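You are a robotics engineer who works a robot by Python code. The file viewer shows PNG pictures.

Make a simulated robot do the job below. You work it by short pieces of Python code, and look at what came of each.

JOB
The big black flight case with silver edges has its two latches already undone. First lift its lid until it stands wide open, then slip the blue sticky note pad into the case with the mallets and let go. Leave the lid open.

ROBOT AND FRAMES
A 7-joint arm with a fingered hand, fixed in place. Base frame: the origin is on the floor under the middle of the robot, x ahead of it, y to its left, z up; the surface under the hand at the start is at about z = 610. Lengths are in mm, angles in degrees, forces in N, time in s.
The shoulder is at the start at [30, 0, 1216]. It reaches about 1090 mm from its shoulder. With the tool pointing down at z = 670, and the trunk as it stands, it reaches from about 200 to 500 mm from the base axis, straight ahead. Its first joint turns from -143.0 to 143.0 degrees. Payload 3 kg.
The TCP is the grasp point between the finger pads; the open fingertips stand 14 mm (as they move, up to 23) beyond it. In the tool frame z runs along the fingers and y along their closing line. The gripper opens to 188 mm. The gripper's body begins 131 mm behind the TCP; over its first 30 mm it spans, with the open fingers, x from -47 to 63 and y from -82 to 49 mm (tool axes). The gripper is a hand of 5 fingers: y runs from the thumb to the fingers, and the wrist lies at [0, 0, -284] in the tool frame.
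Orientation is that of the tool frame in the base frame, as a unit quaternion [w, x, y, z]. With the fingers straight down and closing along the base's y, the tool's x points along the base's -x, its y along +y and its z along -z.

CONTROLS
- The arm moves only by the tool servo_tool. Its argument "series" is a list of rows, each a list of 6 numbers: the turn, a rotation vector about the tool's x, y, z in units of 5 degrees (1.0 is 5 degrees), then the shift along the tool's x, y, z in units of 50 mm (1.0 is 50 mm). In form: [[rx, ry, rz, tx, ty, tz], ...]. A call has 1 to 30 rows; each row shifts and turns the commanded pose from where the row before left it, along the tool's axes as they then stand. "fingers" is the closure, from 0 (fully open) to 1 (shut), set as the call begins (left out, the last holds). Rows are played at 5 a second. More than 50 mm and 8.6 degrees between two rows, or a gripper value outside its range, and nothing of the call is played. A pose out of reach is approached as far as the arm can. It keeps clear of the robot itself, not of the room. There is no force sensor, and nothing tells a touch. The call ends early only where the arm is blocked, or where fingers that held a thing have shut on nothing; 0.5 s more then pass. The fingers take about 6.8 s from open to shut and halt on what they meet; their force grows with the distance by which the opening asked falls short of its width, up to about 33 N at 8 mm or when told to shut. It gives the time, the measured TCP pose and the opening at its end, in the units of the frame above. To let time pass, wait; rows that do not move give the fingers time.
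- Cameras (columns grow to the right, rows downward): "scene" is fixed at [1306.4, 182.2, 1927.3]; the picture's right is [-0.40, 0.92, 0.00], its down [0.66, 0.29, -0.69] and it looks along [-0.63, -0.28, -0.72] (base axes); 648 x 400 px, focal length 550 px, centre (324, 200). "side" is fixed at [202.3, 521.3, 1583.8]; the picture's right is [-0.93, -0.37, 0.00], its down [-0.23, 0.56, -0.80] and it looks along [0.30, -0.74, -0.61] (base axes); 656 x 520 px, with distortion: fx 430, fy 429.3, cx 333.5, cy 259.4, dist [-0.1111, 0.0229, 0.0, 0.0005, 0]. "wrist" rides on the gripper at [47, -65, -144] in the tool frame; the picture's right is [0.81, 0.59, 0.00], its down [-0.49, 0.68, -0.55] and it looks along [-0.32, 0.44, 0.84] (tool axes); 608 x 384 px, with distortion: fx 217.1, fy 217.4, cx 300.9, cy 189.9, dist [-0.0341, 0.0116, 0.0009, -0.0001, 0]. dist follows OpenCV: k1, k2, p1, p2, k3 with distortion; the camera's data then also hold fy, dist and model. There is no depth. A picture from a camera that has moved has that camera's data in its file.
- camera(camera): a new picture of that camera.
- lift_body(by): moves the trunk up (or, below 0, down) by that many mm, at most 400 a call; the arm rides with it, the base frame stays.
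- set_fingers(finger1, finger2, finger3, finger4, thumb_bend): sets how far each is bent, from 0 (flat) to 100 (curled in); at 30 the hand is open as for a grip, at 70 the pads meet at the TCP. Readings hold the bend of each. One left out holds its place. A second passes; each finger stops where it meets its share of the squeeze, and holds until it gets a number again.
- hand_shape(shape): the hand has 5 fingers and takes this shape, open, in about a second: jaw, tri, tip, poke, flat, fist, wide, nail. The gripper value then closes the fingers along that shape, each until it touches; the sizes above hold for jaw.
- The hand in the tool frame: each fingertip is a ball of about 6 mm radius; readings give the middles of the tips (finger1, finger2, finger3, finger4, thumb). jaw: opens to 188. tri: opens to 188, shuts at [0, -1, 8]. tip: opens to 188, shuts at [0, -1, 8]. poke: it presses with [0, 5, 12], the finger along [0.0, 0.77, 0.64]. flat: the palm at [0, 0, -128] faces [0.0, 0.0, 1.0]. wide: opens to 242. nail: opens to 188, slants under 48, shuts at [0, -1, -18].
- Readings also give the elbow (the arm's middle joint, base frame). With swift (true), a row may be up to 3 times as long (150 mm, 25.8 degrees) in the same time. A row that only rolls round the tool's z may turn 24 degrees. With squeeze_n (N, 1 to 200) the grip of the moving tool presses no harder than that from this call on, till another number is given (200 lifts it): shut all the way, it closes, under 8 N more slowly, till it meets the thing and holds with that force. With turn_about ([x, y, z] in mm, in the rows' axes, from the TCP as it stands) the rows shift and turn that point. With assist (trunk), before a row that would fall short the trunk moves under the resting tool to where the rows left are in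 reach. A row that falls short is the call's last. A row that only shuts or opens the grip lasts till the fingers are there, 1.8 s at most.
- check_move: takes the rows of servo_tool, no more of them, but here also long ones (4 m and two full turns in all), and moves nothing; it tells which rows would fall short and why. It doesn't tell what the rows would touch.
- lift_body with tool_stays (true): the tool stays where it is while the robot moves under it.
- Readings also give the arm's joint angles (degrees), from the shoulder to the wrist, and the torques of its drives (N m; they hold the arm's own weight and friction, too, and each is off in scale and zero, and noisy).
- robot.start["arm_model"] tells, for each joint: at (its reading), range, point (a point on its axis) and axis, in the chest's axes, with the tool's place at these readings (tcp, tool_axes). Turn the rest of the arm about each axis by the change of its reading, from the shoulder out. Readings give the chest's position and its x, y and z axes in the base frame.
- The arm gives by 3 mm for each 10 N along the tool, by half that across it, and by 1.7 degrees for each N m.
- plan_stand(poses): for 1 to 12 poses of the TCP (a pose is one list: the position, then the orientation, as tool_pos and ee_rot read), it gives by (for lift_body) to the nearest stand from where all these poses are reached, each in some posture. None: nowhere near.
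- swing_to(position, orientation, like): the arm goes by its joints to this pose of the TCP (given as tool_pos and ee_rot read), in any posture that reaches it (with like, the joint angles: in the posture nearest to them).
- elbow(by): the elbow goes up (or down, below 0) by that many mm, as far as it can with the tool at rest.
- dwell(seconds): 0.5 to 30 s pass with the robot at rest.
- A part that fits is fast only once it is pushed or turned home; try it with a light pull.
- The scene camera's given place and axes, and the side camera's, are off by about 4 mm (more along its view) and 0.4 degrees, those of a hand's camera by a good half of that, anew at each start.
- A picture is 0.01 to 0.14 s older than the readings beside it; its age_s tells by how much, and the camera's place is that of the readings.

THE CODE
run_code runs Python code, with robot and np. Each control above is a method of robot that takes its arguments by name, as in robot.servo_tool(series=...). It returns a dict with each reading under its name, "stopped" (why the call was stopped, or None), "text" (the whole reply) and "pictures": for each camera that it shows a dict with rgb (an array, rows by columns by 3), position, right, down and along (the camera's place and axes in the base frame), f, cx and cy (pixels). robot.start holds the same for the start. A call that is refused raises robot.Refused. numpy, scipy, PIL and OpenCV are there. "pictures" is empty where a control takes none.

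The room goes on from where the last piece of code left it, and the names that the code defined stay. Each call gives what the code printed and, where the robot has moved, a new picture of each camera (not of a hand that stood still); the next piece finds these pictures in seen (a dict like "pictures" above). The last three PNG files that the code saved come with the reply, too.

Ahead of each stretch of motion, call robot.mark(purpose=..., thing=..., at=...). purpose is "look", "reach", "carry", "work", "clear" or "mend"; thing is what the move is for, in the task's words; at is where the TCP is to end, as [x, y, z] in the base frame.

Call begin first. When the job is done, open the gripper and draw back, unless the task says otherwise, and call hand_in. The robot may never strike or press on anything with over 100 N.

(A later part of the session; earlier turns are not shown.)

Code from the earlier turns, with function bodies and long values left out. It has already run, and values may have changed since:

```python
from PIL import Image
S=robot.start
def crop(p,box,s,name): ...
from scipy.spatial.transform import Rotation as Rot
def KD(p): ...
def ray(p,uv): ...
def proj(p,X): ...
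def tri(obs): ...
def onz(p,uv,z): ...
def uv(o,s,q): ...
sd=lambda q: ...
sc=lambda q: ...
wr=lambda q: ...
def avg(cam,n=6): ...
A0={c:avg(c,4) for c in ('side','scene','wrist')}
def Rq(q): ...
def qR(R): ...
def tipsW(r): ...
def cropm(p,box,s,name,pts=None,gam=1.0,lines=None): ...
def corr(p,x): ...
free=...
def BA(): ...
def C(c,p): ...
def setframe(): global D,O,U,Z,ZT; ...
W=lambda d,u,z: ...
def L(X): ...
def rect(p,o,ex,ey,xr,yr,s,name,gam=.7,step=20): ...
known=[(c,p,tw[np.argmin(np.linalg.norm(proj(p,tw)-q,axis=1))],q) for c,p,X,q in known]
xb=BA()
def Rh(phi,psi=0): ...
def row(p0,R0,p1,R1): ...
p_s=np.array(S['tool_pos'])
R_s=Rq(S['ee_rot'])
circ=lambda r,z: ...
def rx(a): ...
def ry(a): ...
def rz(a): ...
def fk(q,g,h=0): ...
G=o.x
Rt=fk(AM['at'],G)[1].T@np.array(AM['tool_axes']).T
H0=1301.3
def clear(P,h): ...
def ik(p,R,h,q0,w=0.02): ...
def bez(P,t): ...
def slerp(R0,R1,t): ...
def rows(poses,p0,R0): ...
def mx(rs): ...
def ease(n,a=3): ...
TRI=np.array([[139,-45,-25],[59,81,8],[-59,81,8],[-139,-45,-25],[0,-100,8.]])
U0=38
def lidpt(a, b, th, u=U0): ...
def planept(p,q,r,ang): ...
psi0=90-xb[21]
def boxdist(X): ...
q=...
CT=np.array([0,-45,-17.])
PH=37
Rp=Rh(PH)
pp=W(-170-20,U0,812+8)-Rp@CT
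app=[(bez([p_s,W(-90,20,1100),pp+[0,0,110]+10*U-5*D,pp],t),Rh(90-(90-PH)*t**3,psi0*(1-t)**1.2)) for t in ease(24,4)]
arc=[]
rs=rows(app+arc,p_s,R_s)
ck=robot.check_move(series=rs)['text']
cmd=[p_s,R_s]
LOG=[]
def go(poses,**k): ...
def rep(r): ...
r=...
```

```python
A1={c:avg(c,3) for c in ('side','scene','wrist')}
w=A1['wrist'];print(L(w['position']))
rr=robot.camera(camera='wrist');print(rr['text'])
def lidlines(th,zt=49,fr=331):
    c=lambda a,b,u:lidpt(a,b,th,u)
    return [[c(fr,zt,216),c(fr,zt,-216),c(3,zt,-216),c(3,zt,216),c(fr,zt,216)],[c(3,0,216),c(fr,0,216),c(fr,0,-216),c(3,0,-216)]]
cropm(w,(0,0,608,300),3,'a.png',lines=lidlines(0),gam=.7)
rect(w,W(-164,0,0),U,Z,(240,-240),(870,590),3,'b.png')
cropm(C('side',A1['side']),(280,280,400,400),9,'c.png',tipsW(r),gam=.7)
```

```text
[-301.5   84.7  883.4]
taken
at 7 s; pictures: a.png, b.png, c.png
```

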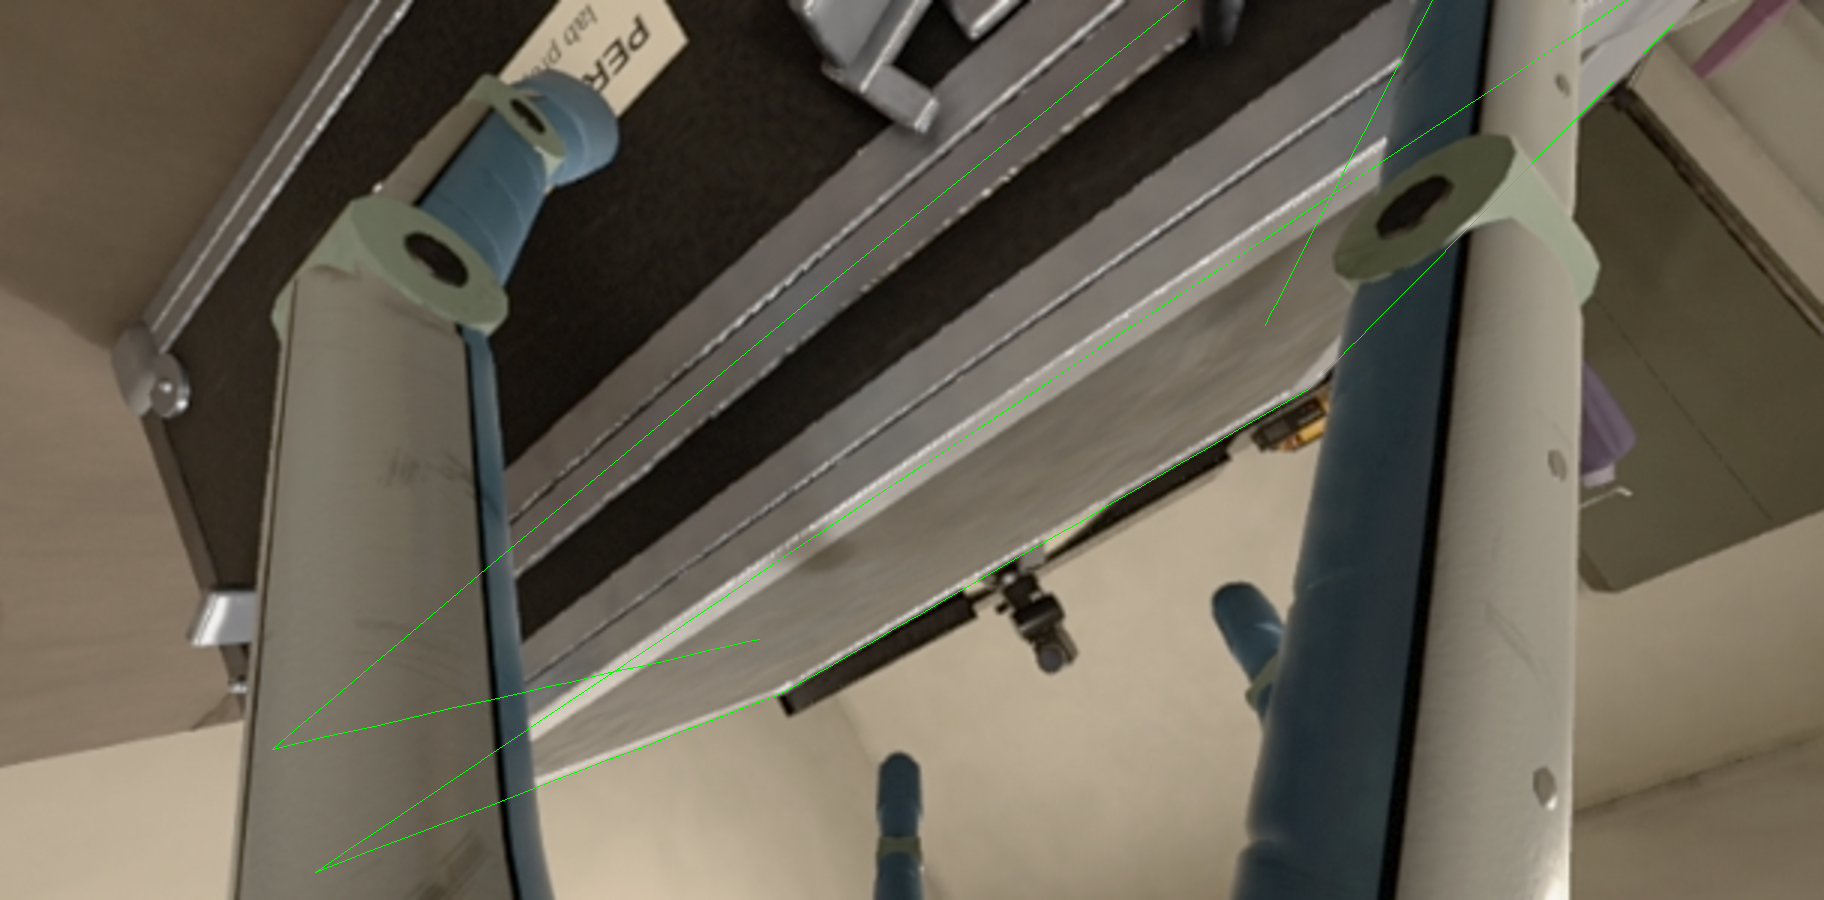

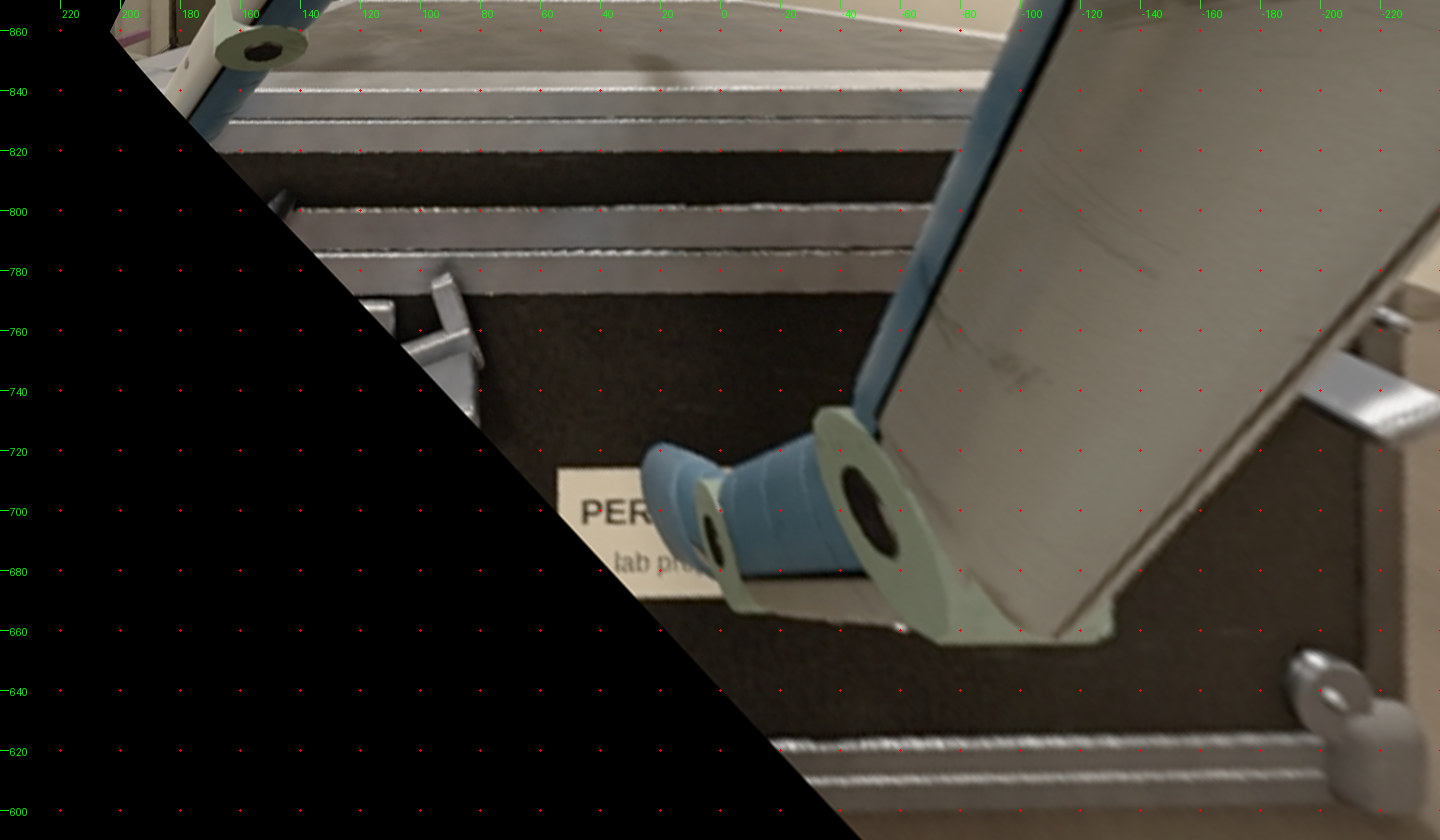

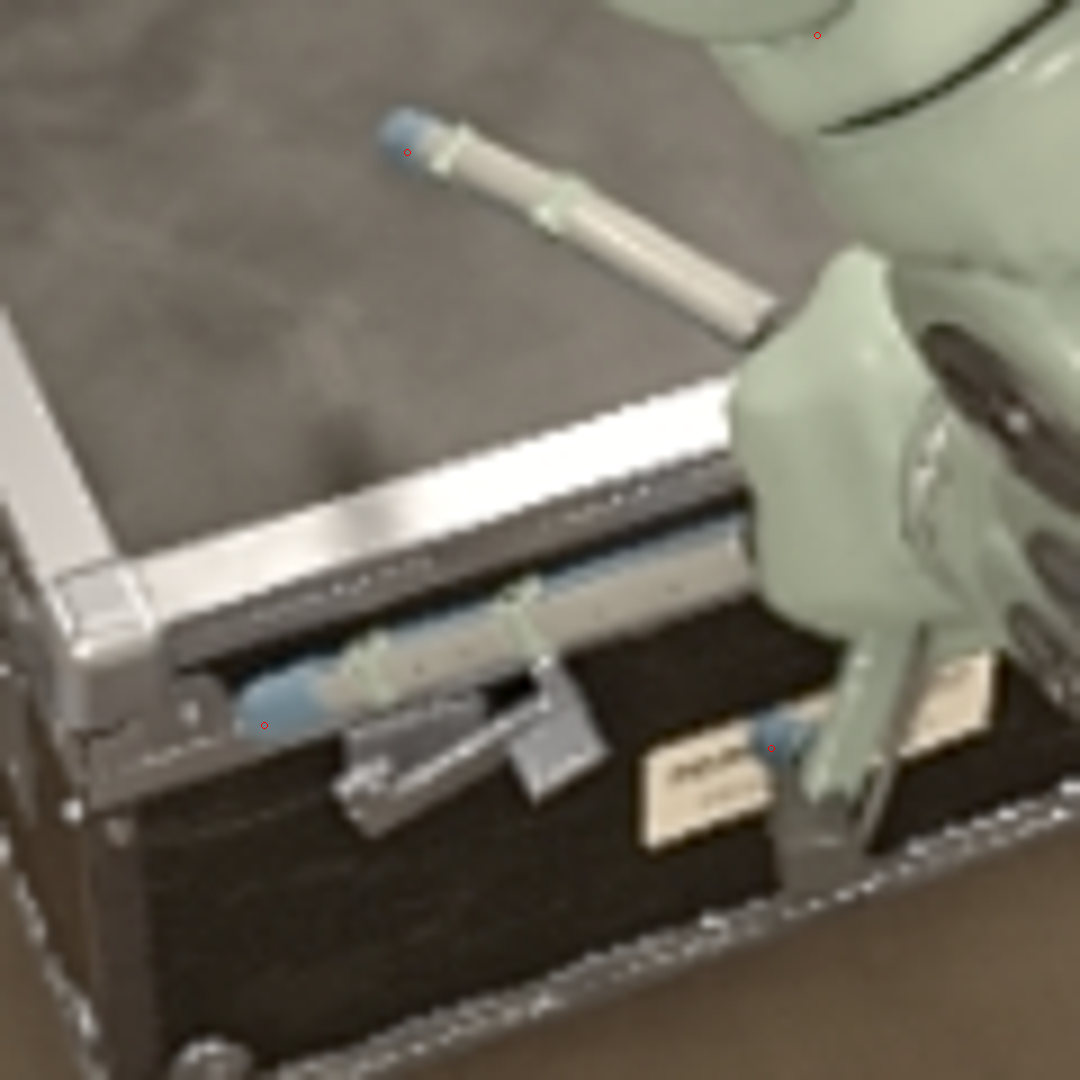

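```python
r1=r;t1=tipsW(r1)
cropm(C('scene',A1['scene']),(300,170,400,280),10,'a.png',t1,gam=.7)
cropm(A1['wrist'],(150,0,450,300),4,'b.png',t1,gam=.7)
```

```text
at 7 s; pictures: a.png, b.png
```

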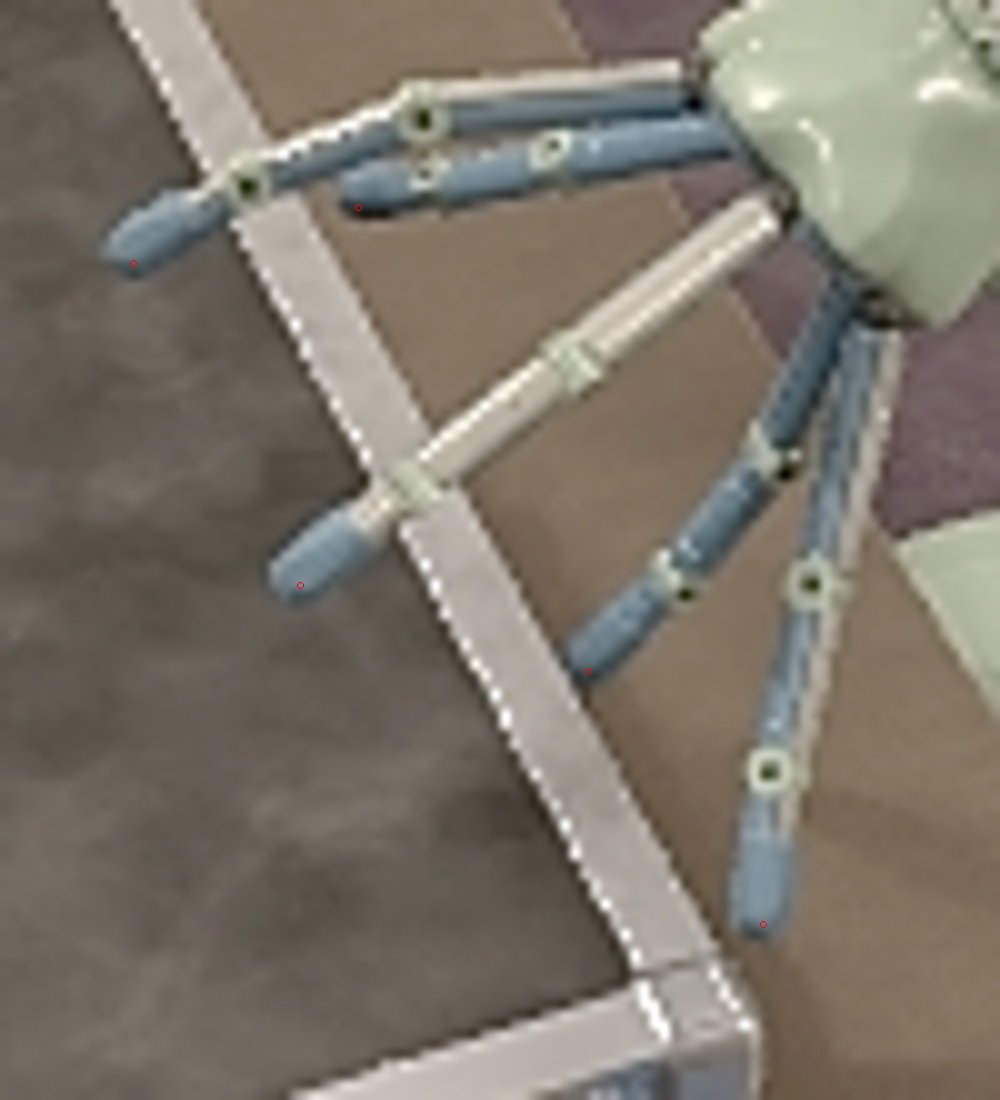

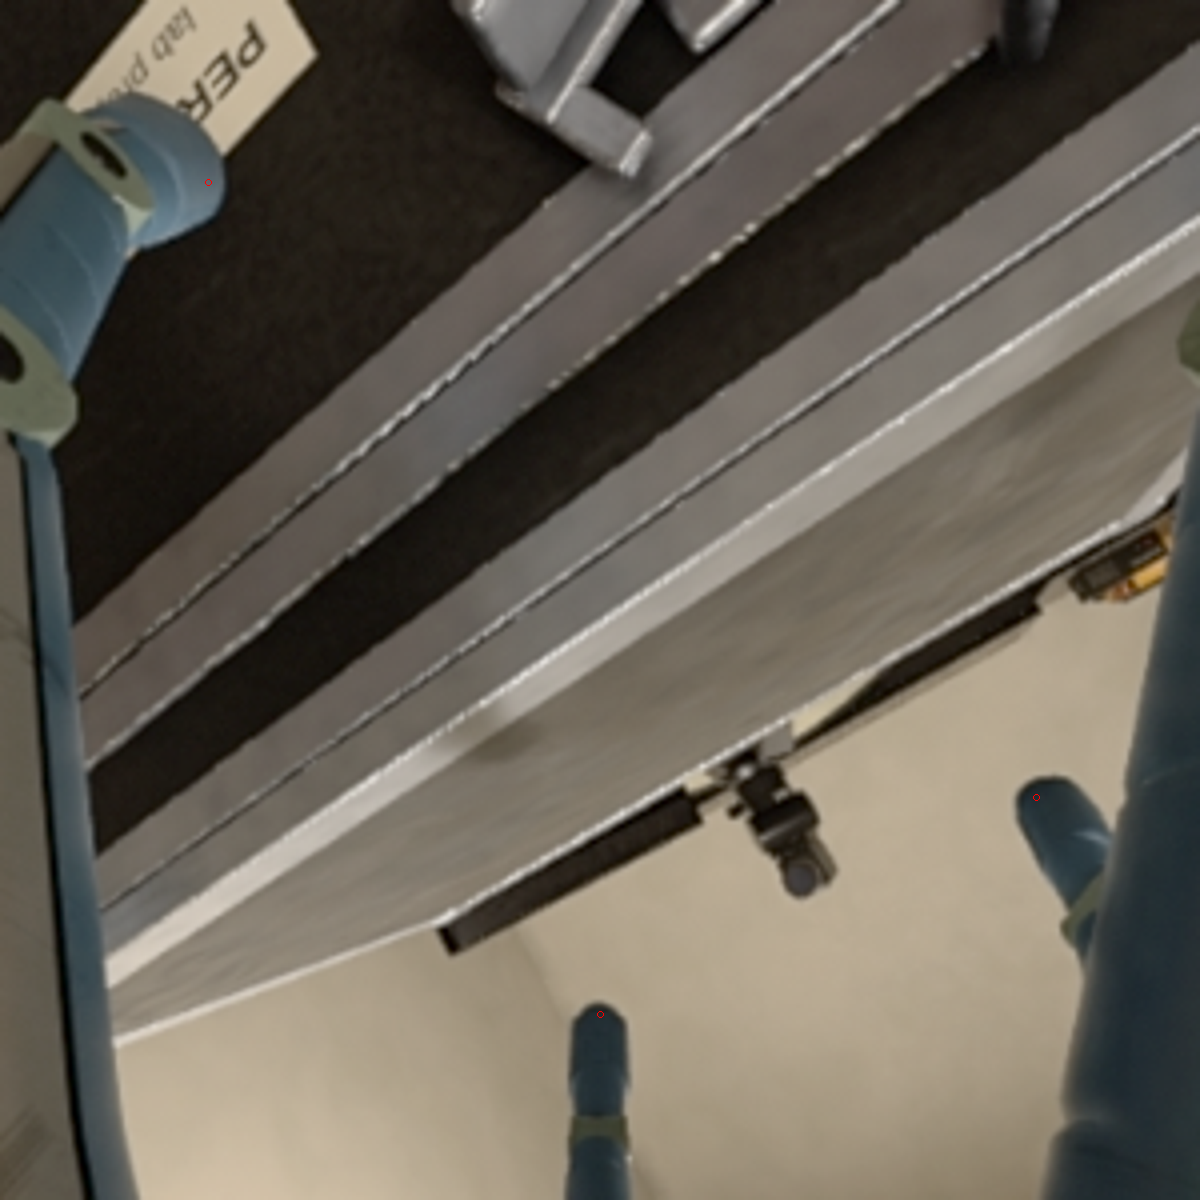

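```python
known+=[('side',A1['side'],t1[i],uv((280,280),9,q)) for i,q in [(0,(263,713)),(1,(403,135)),(4,(773,735))]]
known+=[('scene',A1['scene'],t1[i],uv((300,170),10,q)) for i,q in [(0,(757,913)),(1,(294,580)),(2,(131,252)),(3,(362,193))]]
known+=[('wrist',A1['wrist'],t1[i],uv((150,0),4,q)) for i,q in [(1,(1044,803)),(2,(599,1027)),(4,(190,177))]]*3
free.append([('side',A1['side'],uv((280,280),9,(643,748))),('wrist',A1['wrist'],uv((150,0),4,(319,57)))])
free.append([('side',A1['side'],uv((280,280),9,(545,655))),('wrist',A1['wrist'],uv((150,0),4,(636,150)))])
xb=BA();setframe()
rect(C('wrist',A1['wrist']),W(-164,0,0),U,Z,(240,-240),(870,590),3,'b.png')
rect(C('side',A0['side']),W(-164,0,0),U,Z,(240,-240),(870,590),3,'a.png')
rect(C('scene',A0['scene']),W(0,0,790),U,D,(280,-280),(220,120),2.5,'c.png')
print(L(t1))
```

```text
[[ 1.93  1.34 -1.69 -0.27  0.1   0.  ]
 [ 3.17 -1.25 -7.93 -0.12 -0.29 -0.08]
 [ 0.36 -1.57  5.07 -0.07  0.03  0.31]]
[ 490.66 -296.16  838.09  -45.18  142.58  195.7 ] [0.68 0.76 1.01 0.12 0.42 0.45]
[[ 646.12   93.91  652.1 ]
 [ 599.47   48.44  654.48]
 [ 552.54   94.    651.89]
 [ 599.34  140.31  650.74]
 [ 573.35  161.38  644.93]
 [ 418.15 -144.26  712.65]
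 [ 434.9  -107.51  785.29]]
rms 0.7985638453541143 2.220241824406028
[[-187.7  176.2  820.3]
 [ -92.8   98.   905.9]
 [ -92.8  -20.2  906. ]
 [-187.1  -96.4  820.2]
 [-201.7   39.8  761.2]]
at 7 s; pictures: b.png, a.png, c.png
```

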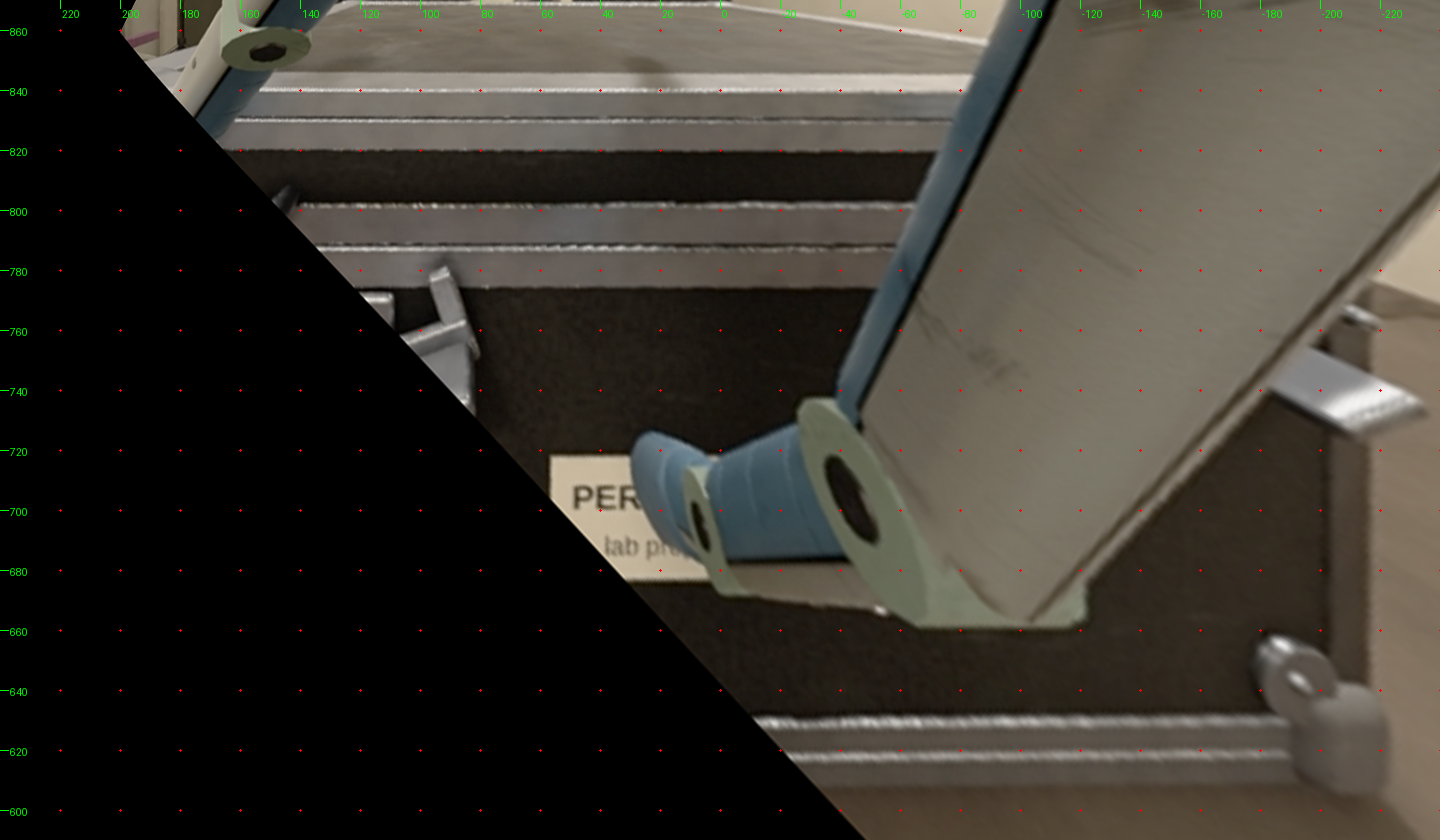

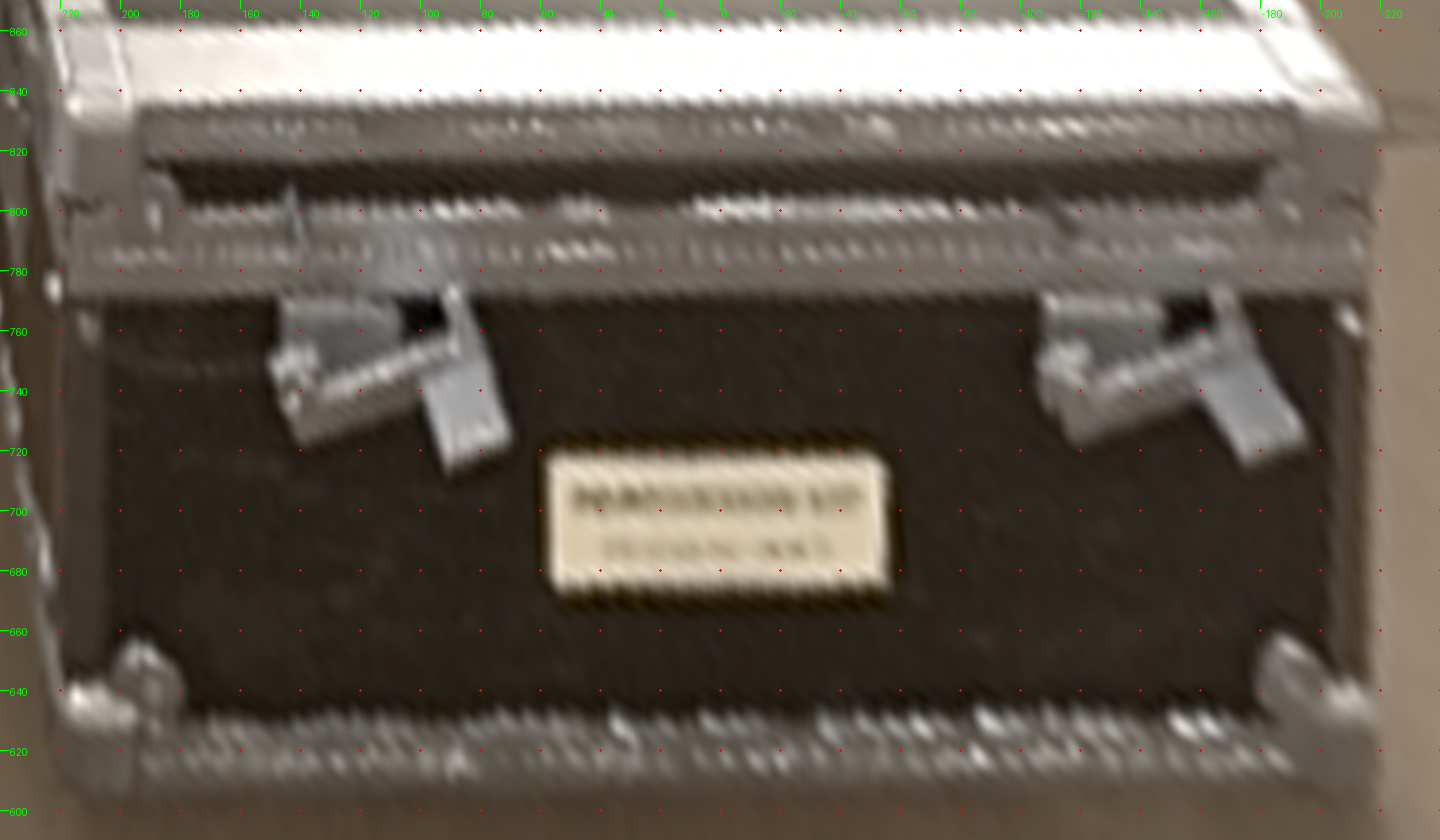

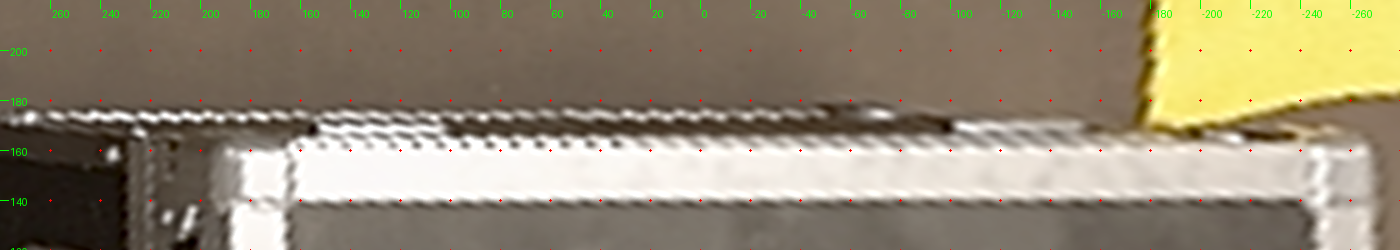

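```python
HD,HZ=168.,788.;U0=39;CT=np.array([0,-44.7,-16.])
def lidpt(a,b,th,u=None):
    t=np.radians(th);return W(HD-a*np.cos(t)+b*np.sin(t),U0 if u is None else u,HZ+a*np.sin(t)+b*np.cos(t))
def line(p1,R1,n,a=2):
    p0,R0=cmd;return [(p0+(p1-p0)*t,slerp(R0,R1,t)) for t in ease(n,a)]
def presspose(a,b,th,phi):
    R=Rh(phi);return lidpt(a,b,th)-R@CT,R
p,R=presspose(333,21,0,PH)
robot.mark(purpose='reach',thing='lid of the flight case',at=[float(v) for v in p])
p0=cmd[0]
r=go([(presspose(348,26,0,PH)),(presspose(341,22,0,PH)),(presspose(337,21,0,PH)),(presspose(334.5,21,0,PH)),(p,R)])
def Jq(q):
    q=np.array(q,float);f=lambda q:(lambda P,R:P[-1]+R@Rt@CT)(*fk(q,G,H0))
    return np.array([(f(q+np.eye(7)[i]*.01)-f(q))/np.radians(.01)/1000 for i in range(7)])
with np.printoptions(precision=2):
    J=Jq(r['joint angles'])@np.array([D,U,Z]).T;print(J.T)
    dt=np.array(r['joint torques'])-r1['joint torques'];print(dt,np.linalg.lstsq(J,dt,rcond=None)[0])
```

```text
stopped None t 8.5 tcp [ 431.  -180.2  836.4] err(d,u,z) [1.  0.4 1.3] rot [ 0.2 -0.1  0.2]
 q [-14.9, 32.1, 12.9, 31.1, 25.1, -28.9, 23.3] tau [1.86, -9.09, 1.17, -2.26, 1.57, -2.54, -0.18] chest [-0.2, 0.3, 1300.3]
 tips [[142.4, -46.4, -22.0], [59.1, 80.6, 7.8], [-59.1, 80.8, 8.1], [-141.1, -45.2, -20.5], [0.7, -100.4, 8.1]] [0.0, 30.0, 30.0, 0.0, 30.0] 187.3
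 tipsL [[-169.4, 182.0, 812.9], [-69.1, 98.3, 895.9], [-69.2, -19.9, 895.8], [-168.5, -101.5, 812.7], [-178.6, 40.4, 751.6]]
[[ 0.16 -0.8   0.12 -1.6   0.1  -0.71  0.  ]
 [-0.37 -1.39 -0.61 -1.11 -0.32 -0.37  0.04]
 [ 0.   -0.84  0.05 -0.38  0.1  -0.55 -0.  ]]
[ 1.13 -1.48  1.32 -3.11  0.73 -1.85 -0.12] [ 2.57 -1.36  1.39]
at 8 s; pictures: scene, wrist, side
```

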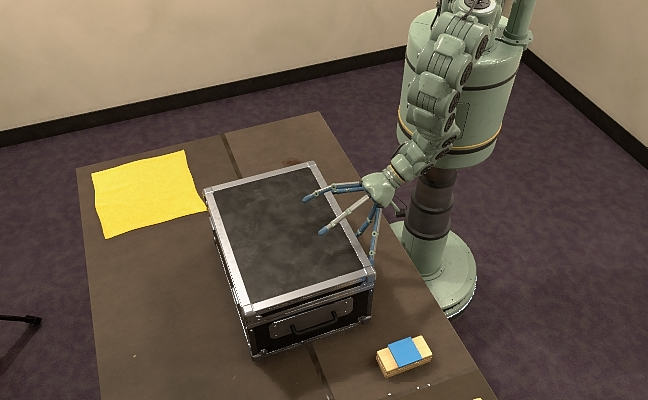

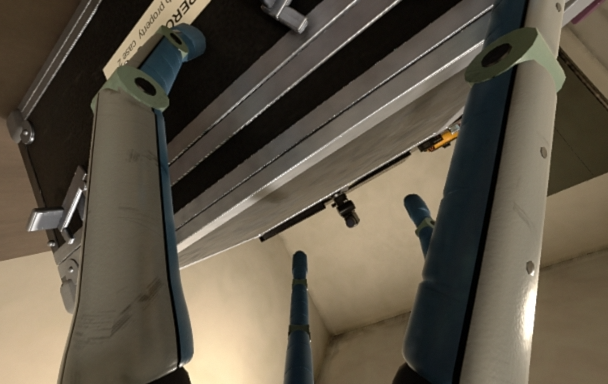

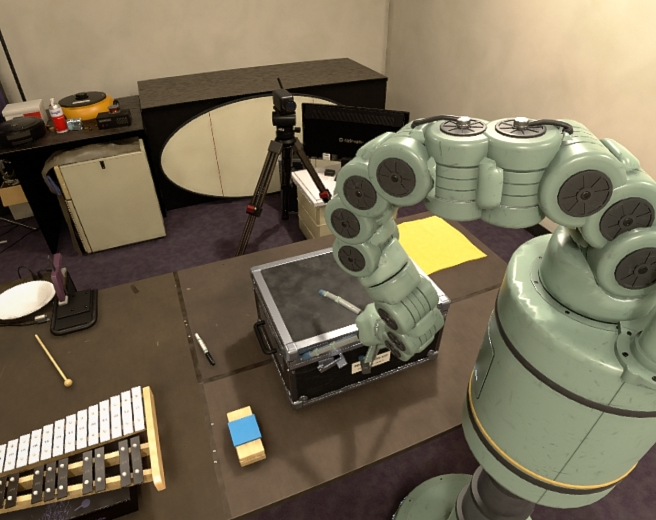

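```python
NS=np.array([1,3,2,4,1,3,1.])
robot.mark(purpose='work',thing='lid of the flight case',at=[float(v) for v in presspose(329,21,16,38)[0]])
r=go([presspose(a,21,th,PH) for a,th in [(330.5,0),(328.5,0.1),(328.5,0.7),(328.5,1.6),(328.5,2.6)]])
def force(r,r0):
    J=Jq(r['joint angles'])@np.array([D,U,Z]).T/NS[:,None]
    dt=np.array(r['joint torques'])-r0['joint torques'];return np.linalg.lstsq(J,dt,rcond=None)[0]
print(force(r,r1))
```

```text
stopped None t 9.9 tcp [ 428.9 -181.5  847.6] err(d,u,z) [-5.3 -2.  -2.4] rot [ 0.5 -0.2  0.2]
 q [-12.1, 31.0, 12.5, 32.0, 24.5, -29.4, 21.4] tau [3.43, -19.01, 1.0, -16.45, 2.19, -9.22, -0.13] chest [-0.5, 0.6, 1300.2]
 tips [[142.0, -45.4, -22.8], [59.1, 80.6, 7.8], [-59.1, 80.8, 8.1], [-139.2, -46.6, -20.6], [0.7, -100.4, 8.1]] [0.0, 30.0, 30.0, 0.0, 30.0] 187.3
 tipsL [[-170.0, 179.2, 825.6], [-69.3, 95.8, 906.8], [-69.5, -22.4, 906.7], [-170.2, -102.0, 823.1], [-179.6, 38.0, 763.0]]
[39.1  5.6 -6.6]
at 10 s; pictures: scene, wrist, side
```

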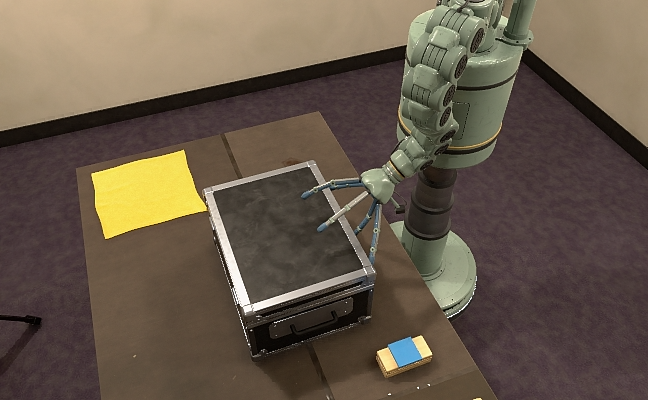

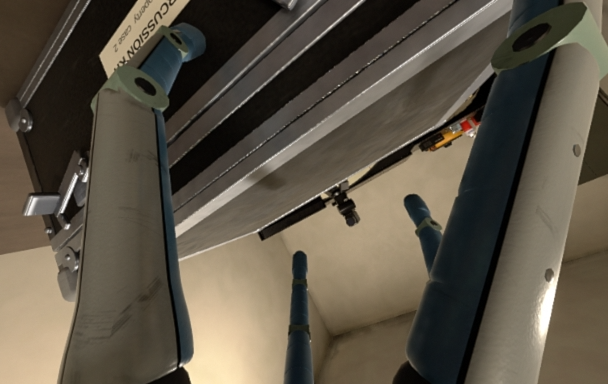

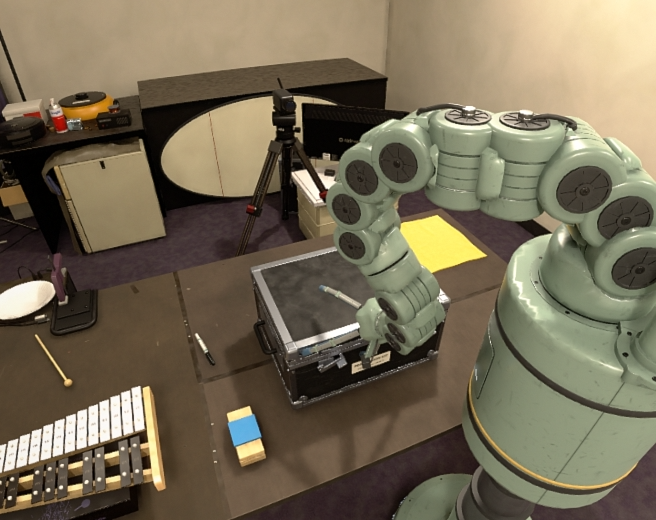

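```python
r3=r
A2={c:avg(c,3) for c in ('side','scene','wrist')}
rect(C('wrist',A2['wrist']),W(-164,0,0),U,Z,(240,-240),(870,590),3,'b.png')
cropm(C('side',A2['side']),(280,280,460,410),8,'a.png',tipsW(r),gam=.7)
cropm(C('scene',A2['scene']),(195,150,400,370),6,'c.png',tipsW(r),gam=.7,lines=lidlines(0,50,332)[:1])
with np.printoptions(precision=2):
    print((Jq(r['joint angles'])@np.array([D,U,Z]).T/NS[:,None]).T, np.array(r['joint torques'])-r1['joint torques'])
```

```text
[[ 0.16 -0.28  0.04 -0.41  0.09 -0.24  0.  ]
 [-0.37 -0.44 -0.29 -0.26 -0.32 -0.11  0.04]
 [ 0.   -0.29  0.01 -0.1   0.09 -0.18 -0.  ]] [  2.7  -11.4    1.15 -17.3    1.35  -8.53  -0.07]
at 10 s; pictures: b.png, a.png, c.png
```

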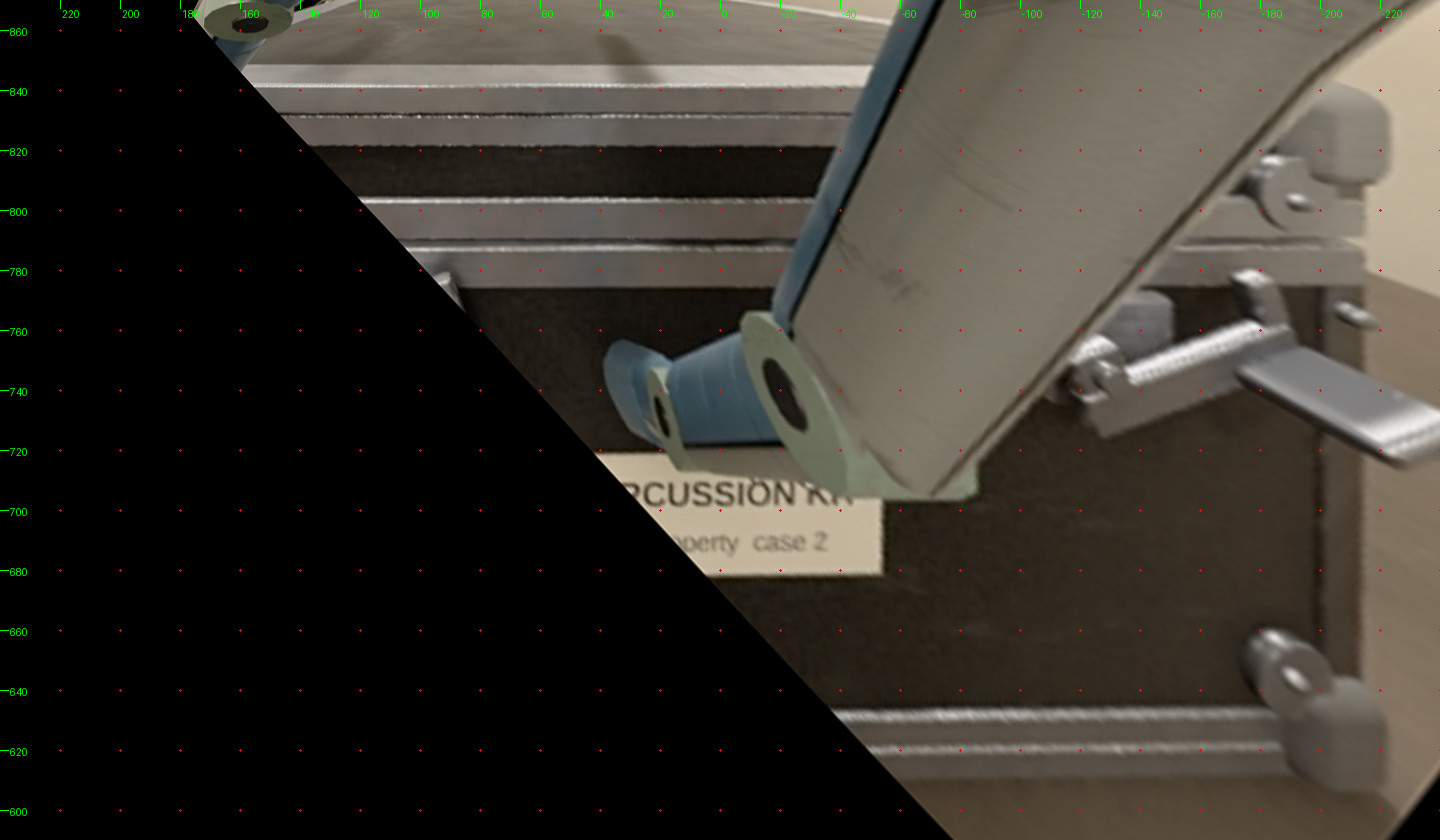

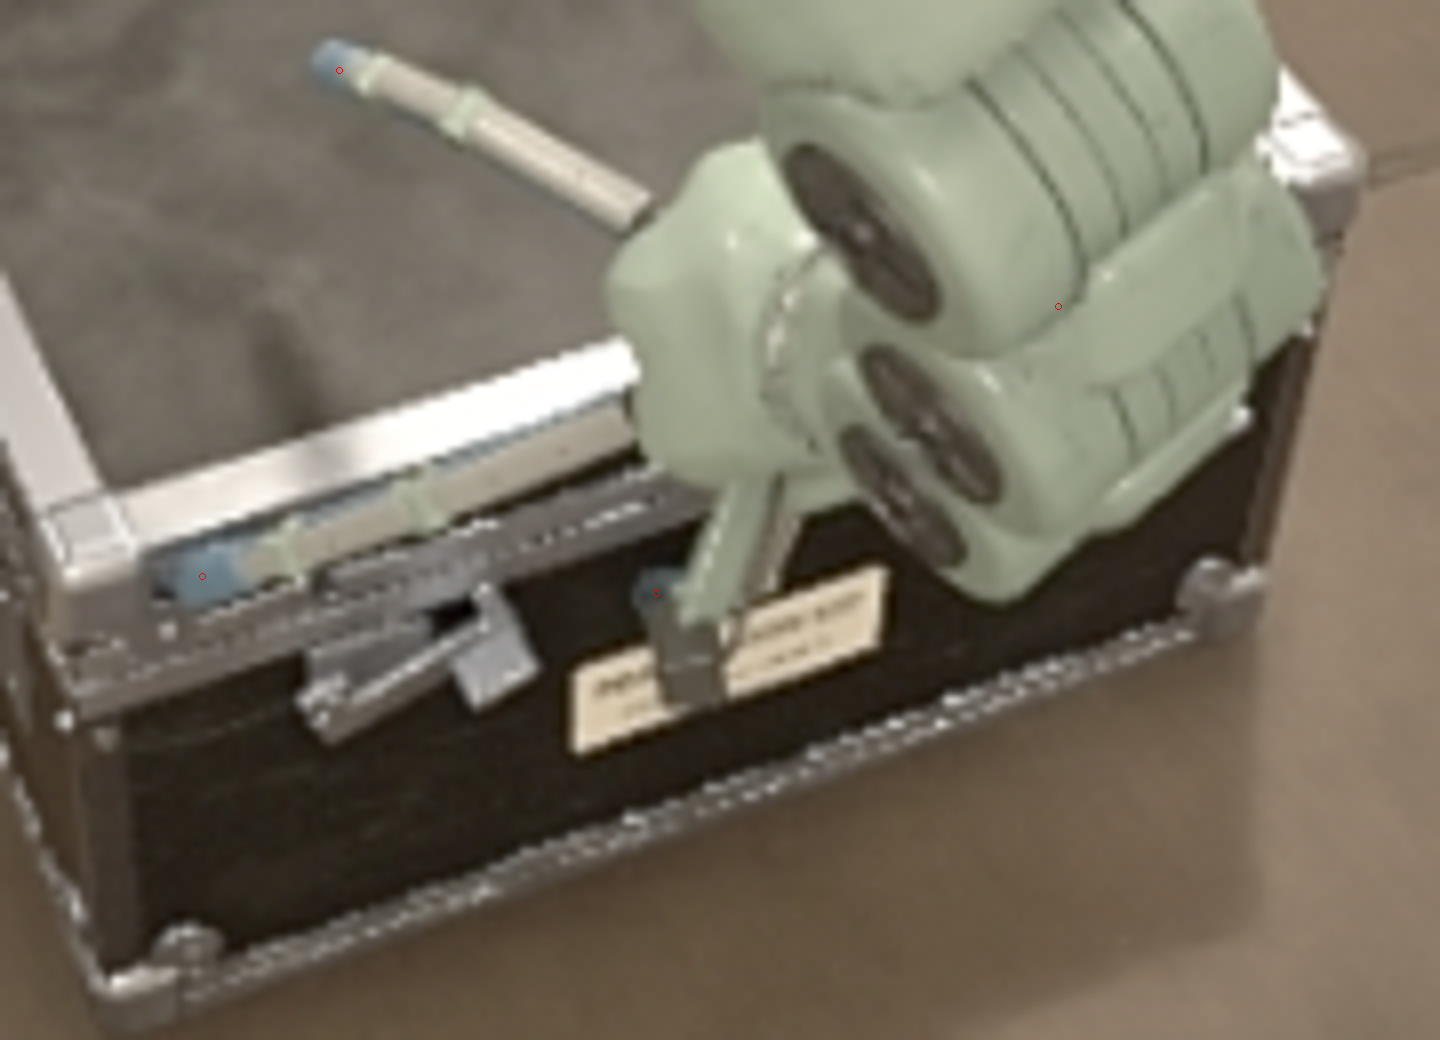

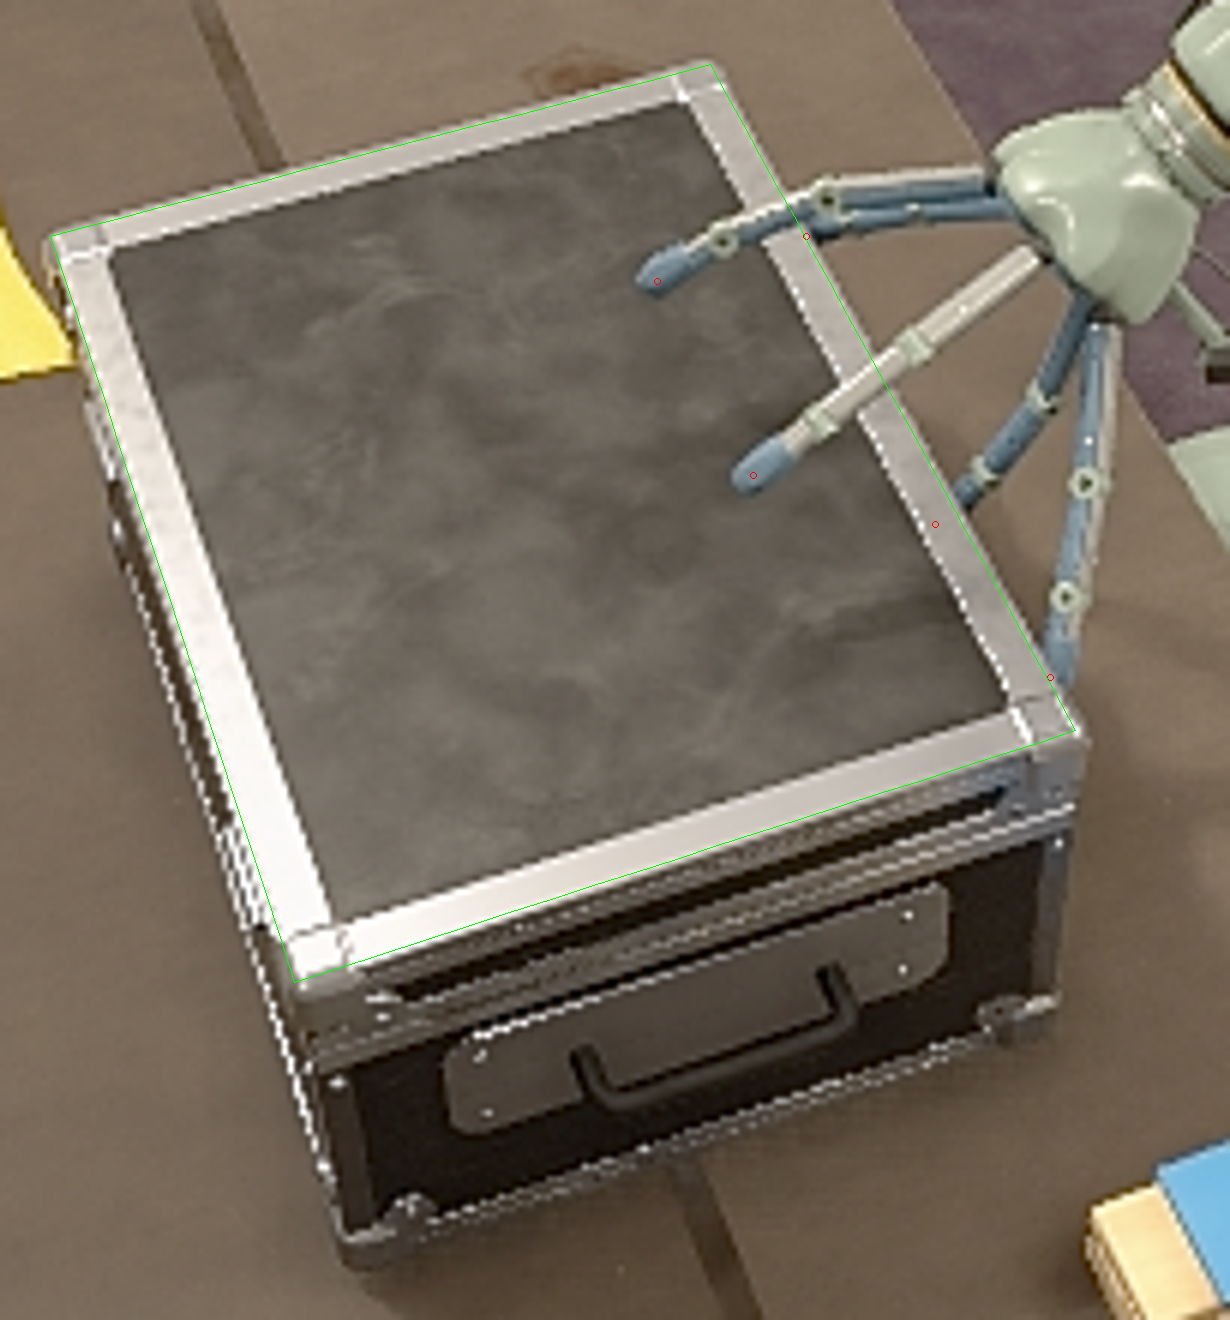

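```python
r=robot.dwell(seconds=0.5);rep(r)
def J6(q,ct=None):
    ct=CT if ct is None else ct
    q=np.array(q,float);P,R=fk(q,G,H0);out=[];B=np.array([D,U,Z])
    for i in range(7):
        P2,R2=fk(q+np.eye(7)[i]*.01,G,H0)
        out.append(np.concatenate([B@(P2[-1]+R2@Rt@ct-P[-1]-R@Rt@ct)/1000,B@Rot.from_matrix(R2@R.T).as_rotvec()])/np.radians(.01))
    return np.array(out)
with np.printoptions(precision=2):
    J=J6(r['joint angles'])/NS[:,None];print(J.T)
    for rr in (LOG[1][0],r3,r):
        dt=np.array(rr['joint torques'])-r1['joint torques'];print(dt)
        for cols in ([0,1,2,3,5],[0,2,3,5],[0,2]):
            x=np.linalg.lstsq(J[:,cols],dt,rcond=None)[0];print('  ',cols,x,J[:,cols]@x-dt)
print(r3['pictures'].keys())
ims=[A1['wrist']['rgb'],LOG[1][0]['pictures']['wrist']['rgb'] if LOG[1][0]['pictures'] else A1['wrist']['rgb'],r3['pictures']['wrist']['rgb'] if r3['pictures'] else A2['wrist']['rgb'],avg('wrist',2)['rgb']]
Image.fromarray(np.vstack([np.hstack(ims[:2]),np.hstack(ims[2:])])).resize((1824,1152),Image.BICUBIC).save('a.png')
```

```text
stopped None t 10.4 tcp [ 429.6 -179.1  848.7] err(d,u,z) [-6.5  0.2 -1.3] rot [ 0.6  0.2 -0.2]
 q [-11.7, 31.0, 12.3, 32.1, 24.1, -29.5, 21.5] tau [4.27, -18.56, 2.17, -17.26, 2.82, -9.3, -0.07] chest [-1.4, 0.6, 1299.7]
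 tips [[140.4, -45.4, -20.7], [59.1, 80.6, 7.8], [-59.1, 80.8, 8.1], [-140.8, -45.0, -20.9], [0.7, -100.4, 8.1]] [0.0, 30.0, 30.0, 0.0, 30.0] 187.3
 tipsL [[-170.8, 179.4, 825.3], [-71.0, 98.6, 907.8], [-70.1, -19.6, 907.8], [-169.5, -101.8, 825.9], [-180.9, 39.6, 764.2]]
[[ 0.16 -0.29  0.04 -0.41  0.09 -0.24 -0.  ]
 [-0.37 -0.44 -0.28 -0.26 -0.32 -0.11  0.04]
 [-0.   -0.29  0.01 -0.1   0.09 -0.18  0.  ]
 [-0.   -0.84 -0.03 -0.53 -0.55 -0.22  0.79]
 [ 0.    0.55 -0.04  0.84 -0.37  0.93  0.  ]
 [-1.    0.   -1.   -0.02 -0.75 -0.29 -0.61]]
[ 1.13 -1.48  1.32 -3.11  0.73 -1.85 -0.12]
   [0, 1, 2, 3, 5] [ 8.13 -0.18 -1.43 -0.2  -0.23] [ 0.43 -0.17 -0.75  0.1   0.22  0.29  0.09]
   [0, 2, 3, 5] [ 8.14 -1.52 -0.26 -0.28] [ 0.42 -0.18 -0.74  0.09  0.23  0.31  0.09]
   [0, 2] [ 8.31 -2.23] [ 0.17 -0.23 -1.04 -0.06 -0.17  0.26  0.12]
[  2.7  -11.4    1.15 -17.3    1.35  -8.53  -0.07]
   [0, 1, 2, 3, 5] [ 39.57  12.74 -10.06  -2.49  -2.15] [ 0.9  -0.41 -1.21  0.23  0.2   0.57 -0.02]
   [0, 2, 3, 5] [39.04 -4.06  1.56  1.67] [ 1.72  0.15 -1.45  0.93 -0.25 -0.95  0.29]
   [0, 2] [38.04  0.2 ] [ 3.23  0.49  0.27  1.79  2.15 -0.66  0.07]
[  3.54 -10.95   2.32 -18.11   1.98  -8.61  -0.01]
   [0, 1, 2, 3, 5] [ 42.64  12.89 -13.1   -2.94  -2.85] [ 1.18 -0.54 -1.63  0.3   0.3   0.75 -0.  ]
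   [0, 2, 3, 5] [42.11 -7.03  1.16  1.01] [ 2.01  0.03 -1.88  1.   -0.16 -0.79  0.31]
   [0, 2] [41.67 -4.21] [ 2.96  0.3  -0.82  1.55  1.45 -0.65  0.01]
dict_keys([])
at 10 s; pictures: scene, wrist, side, a.png
```

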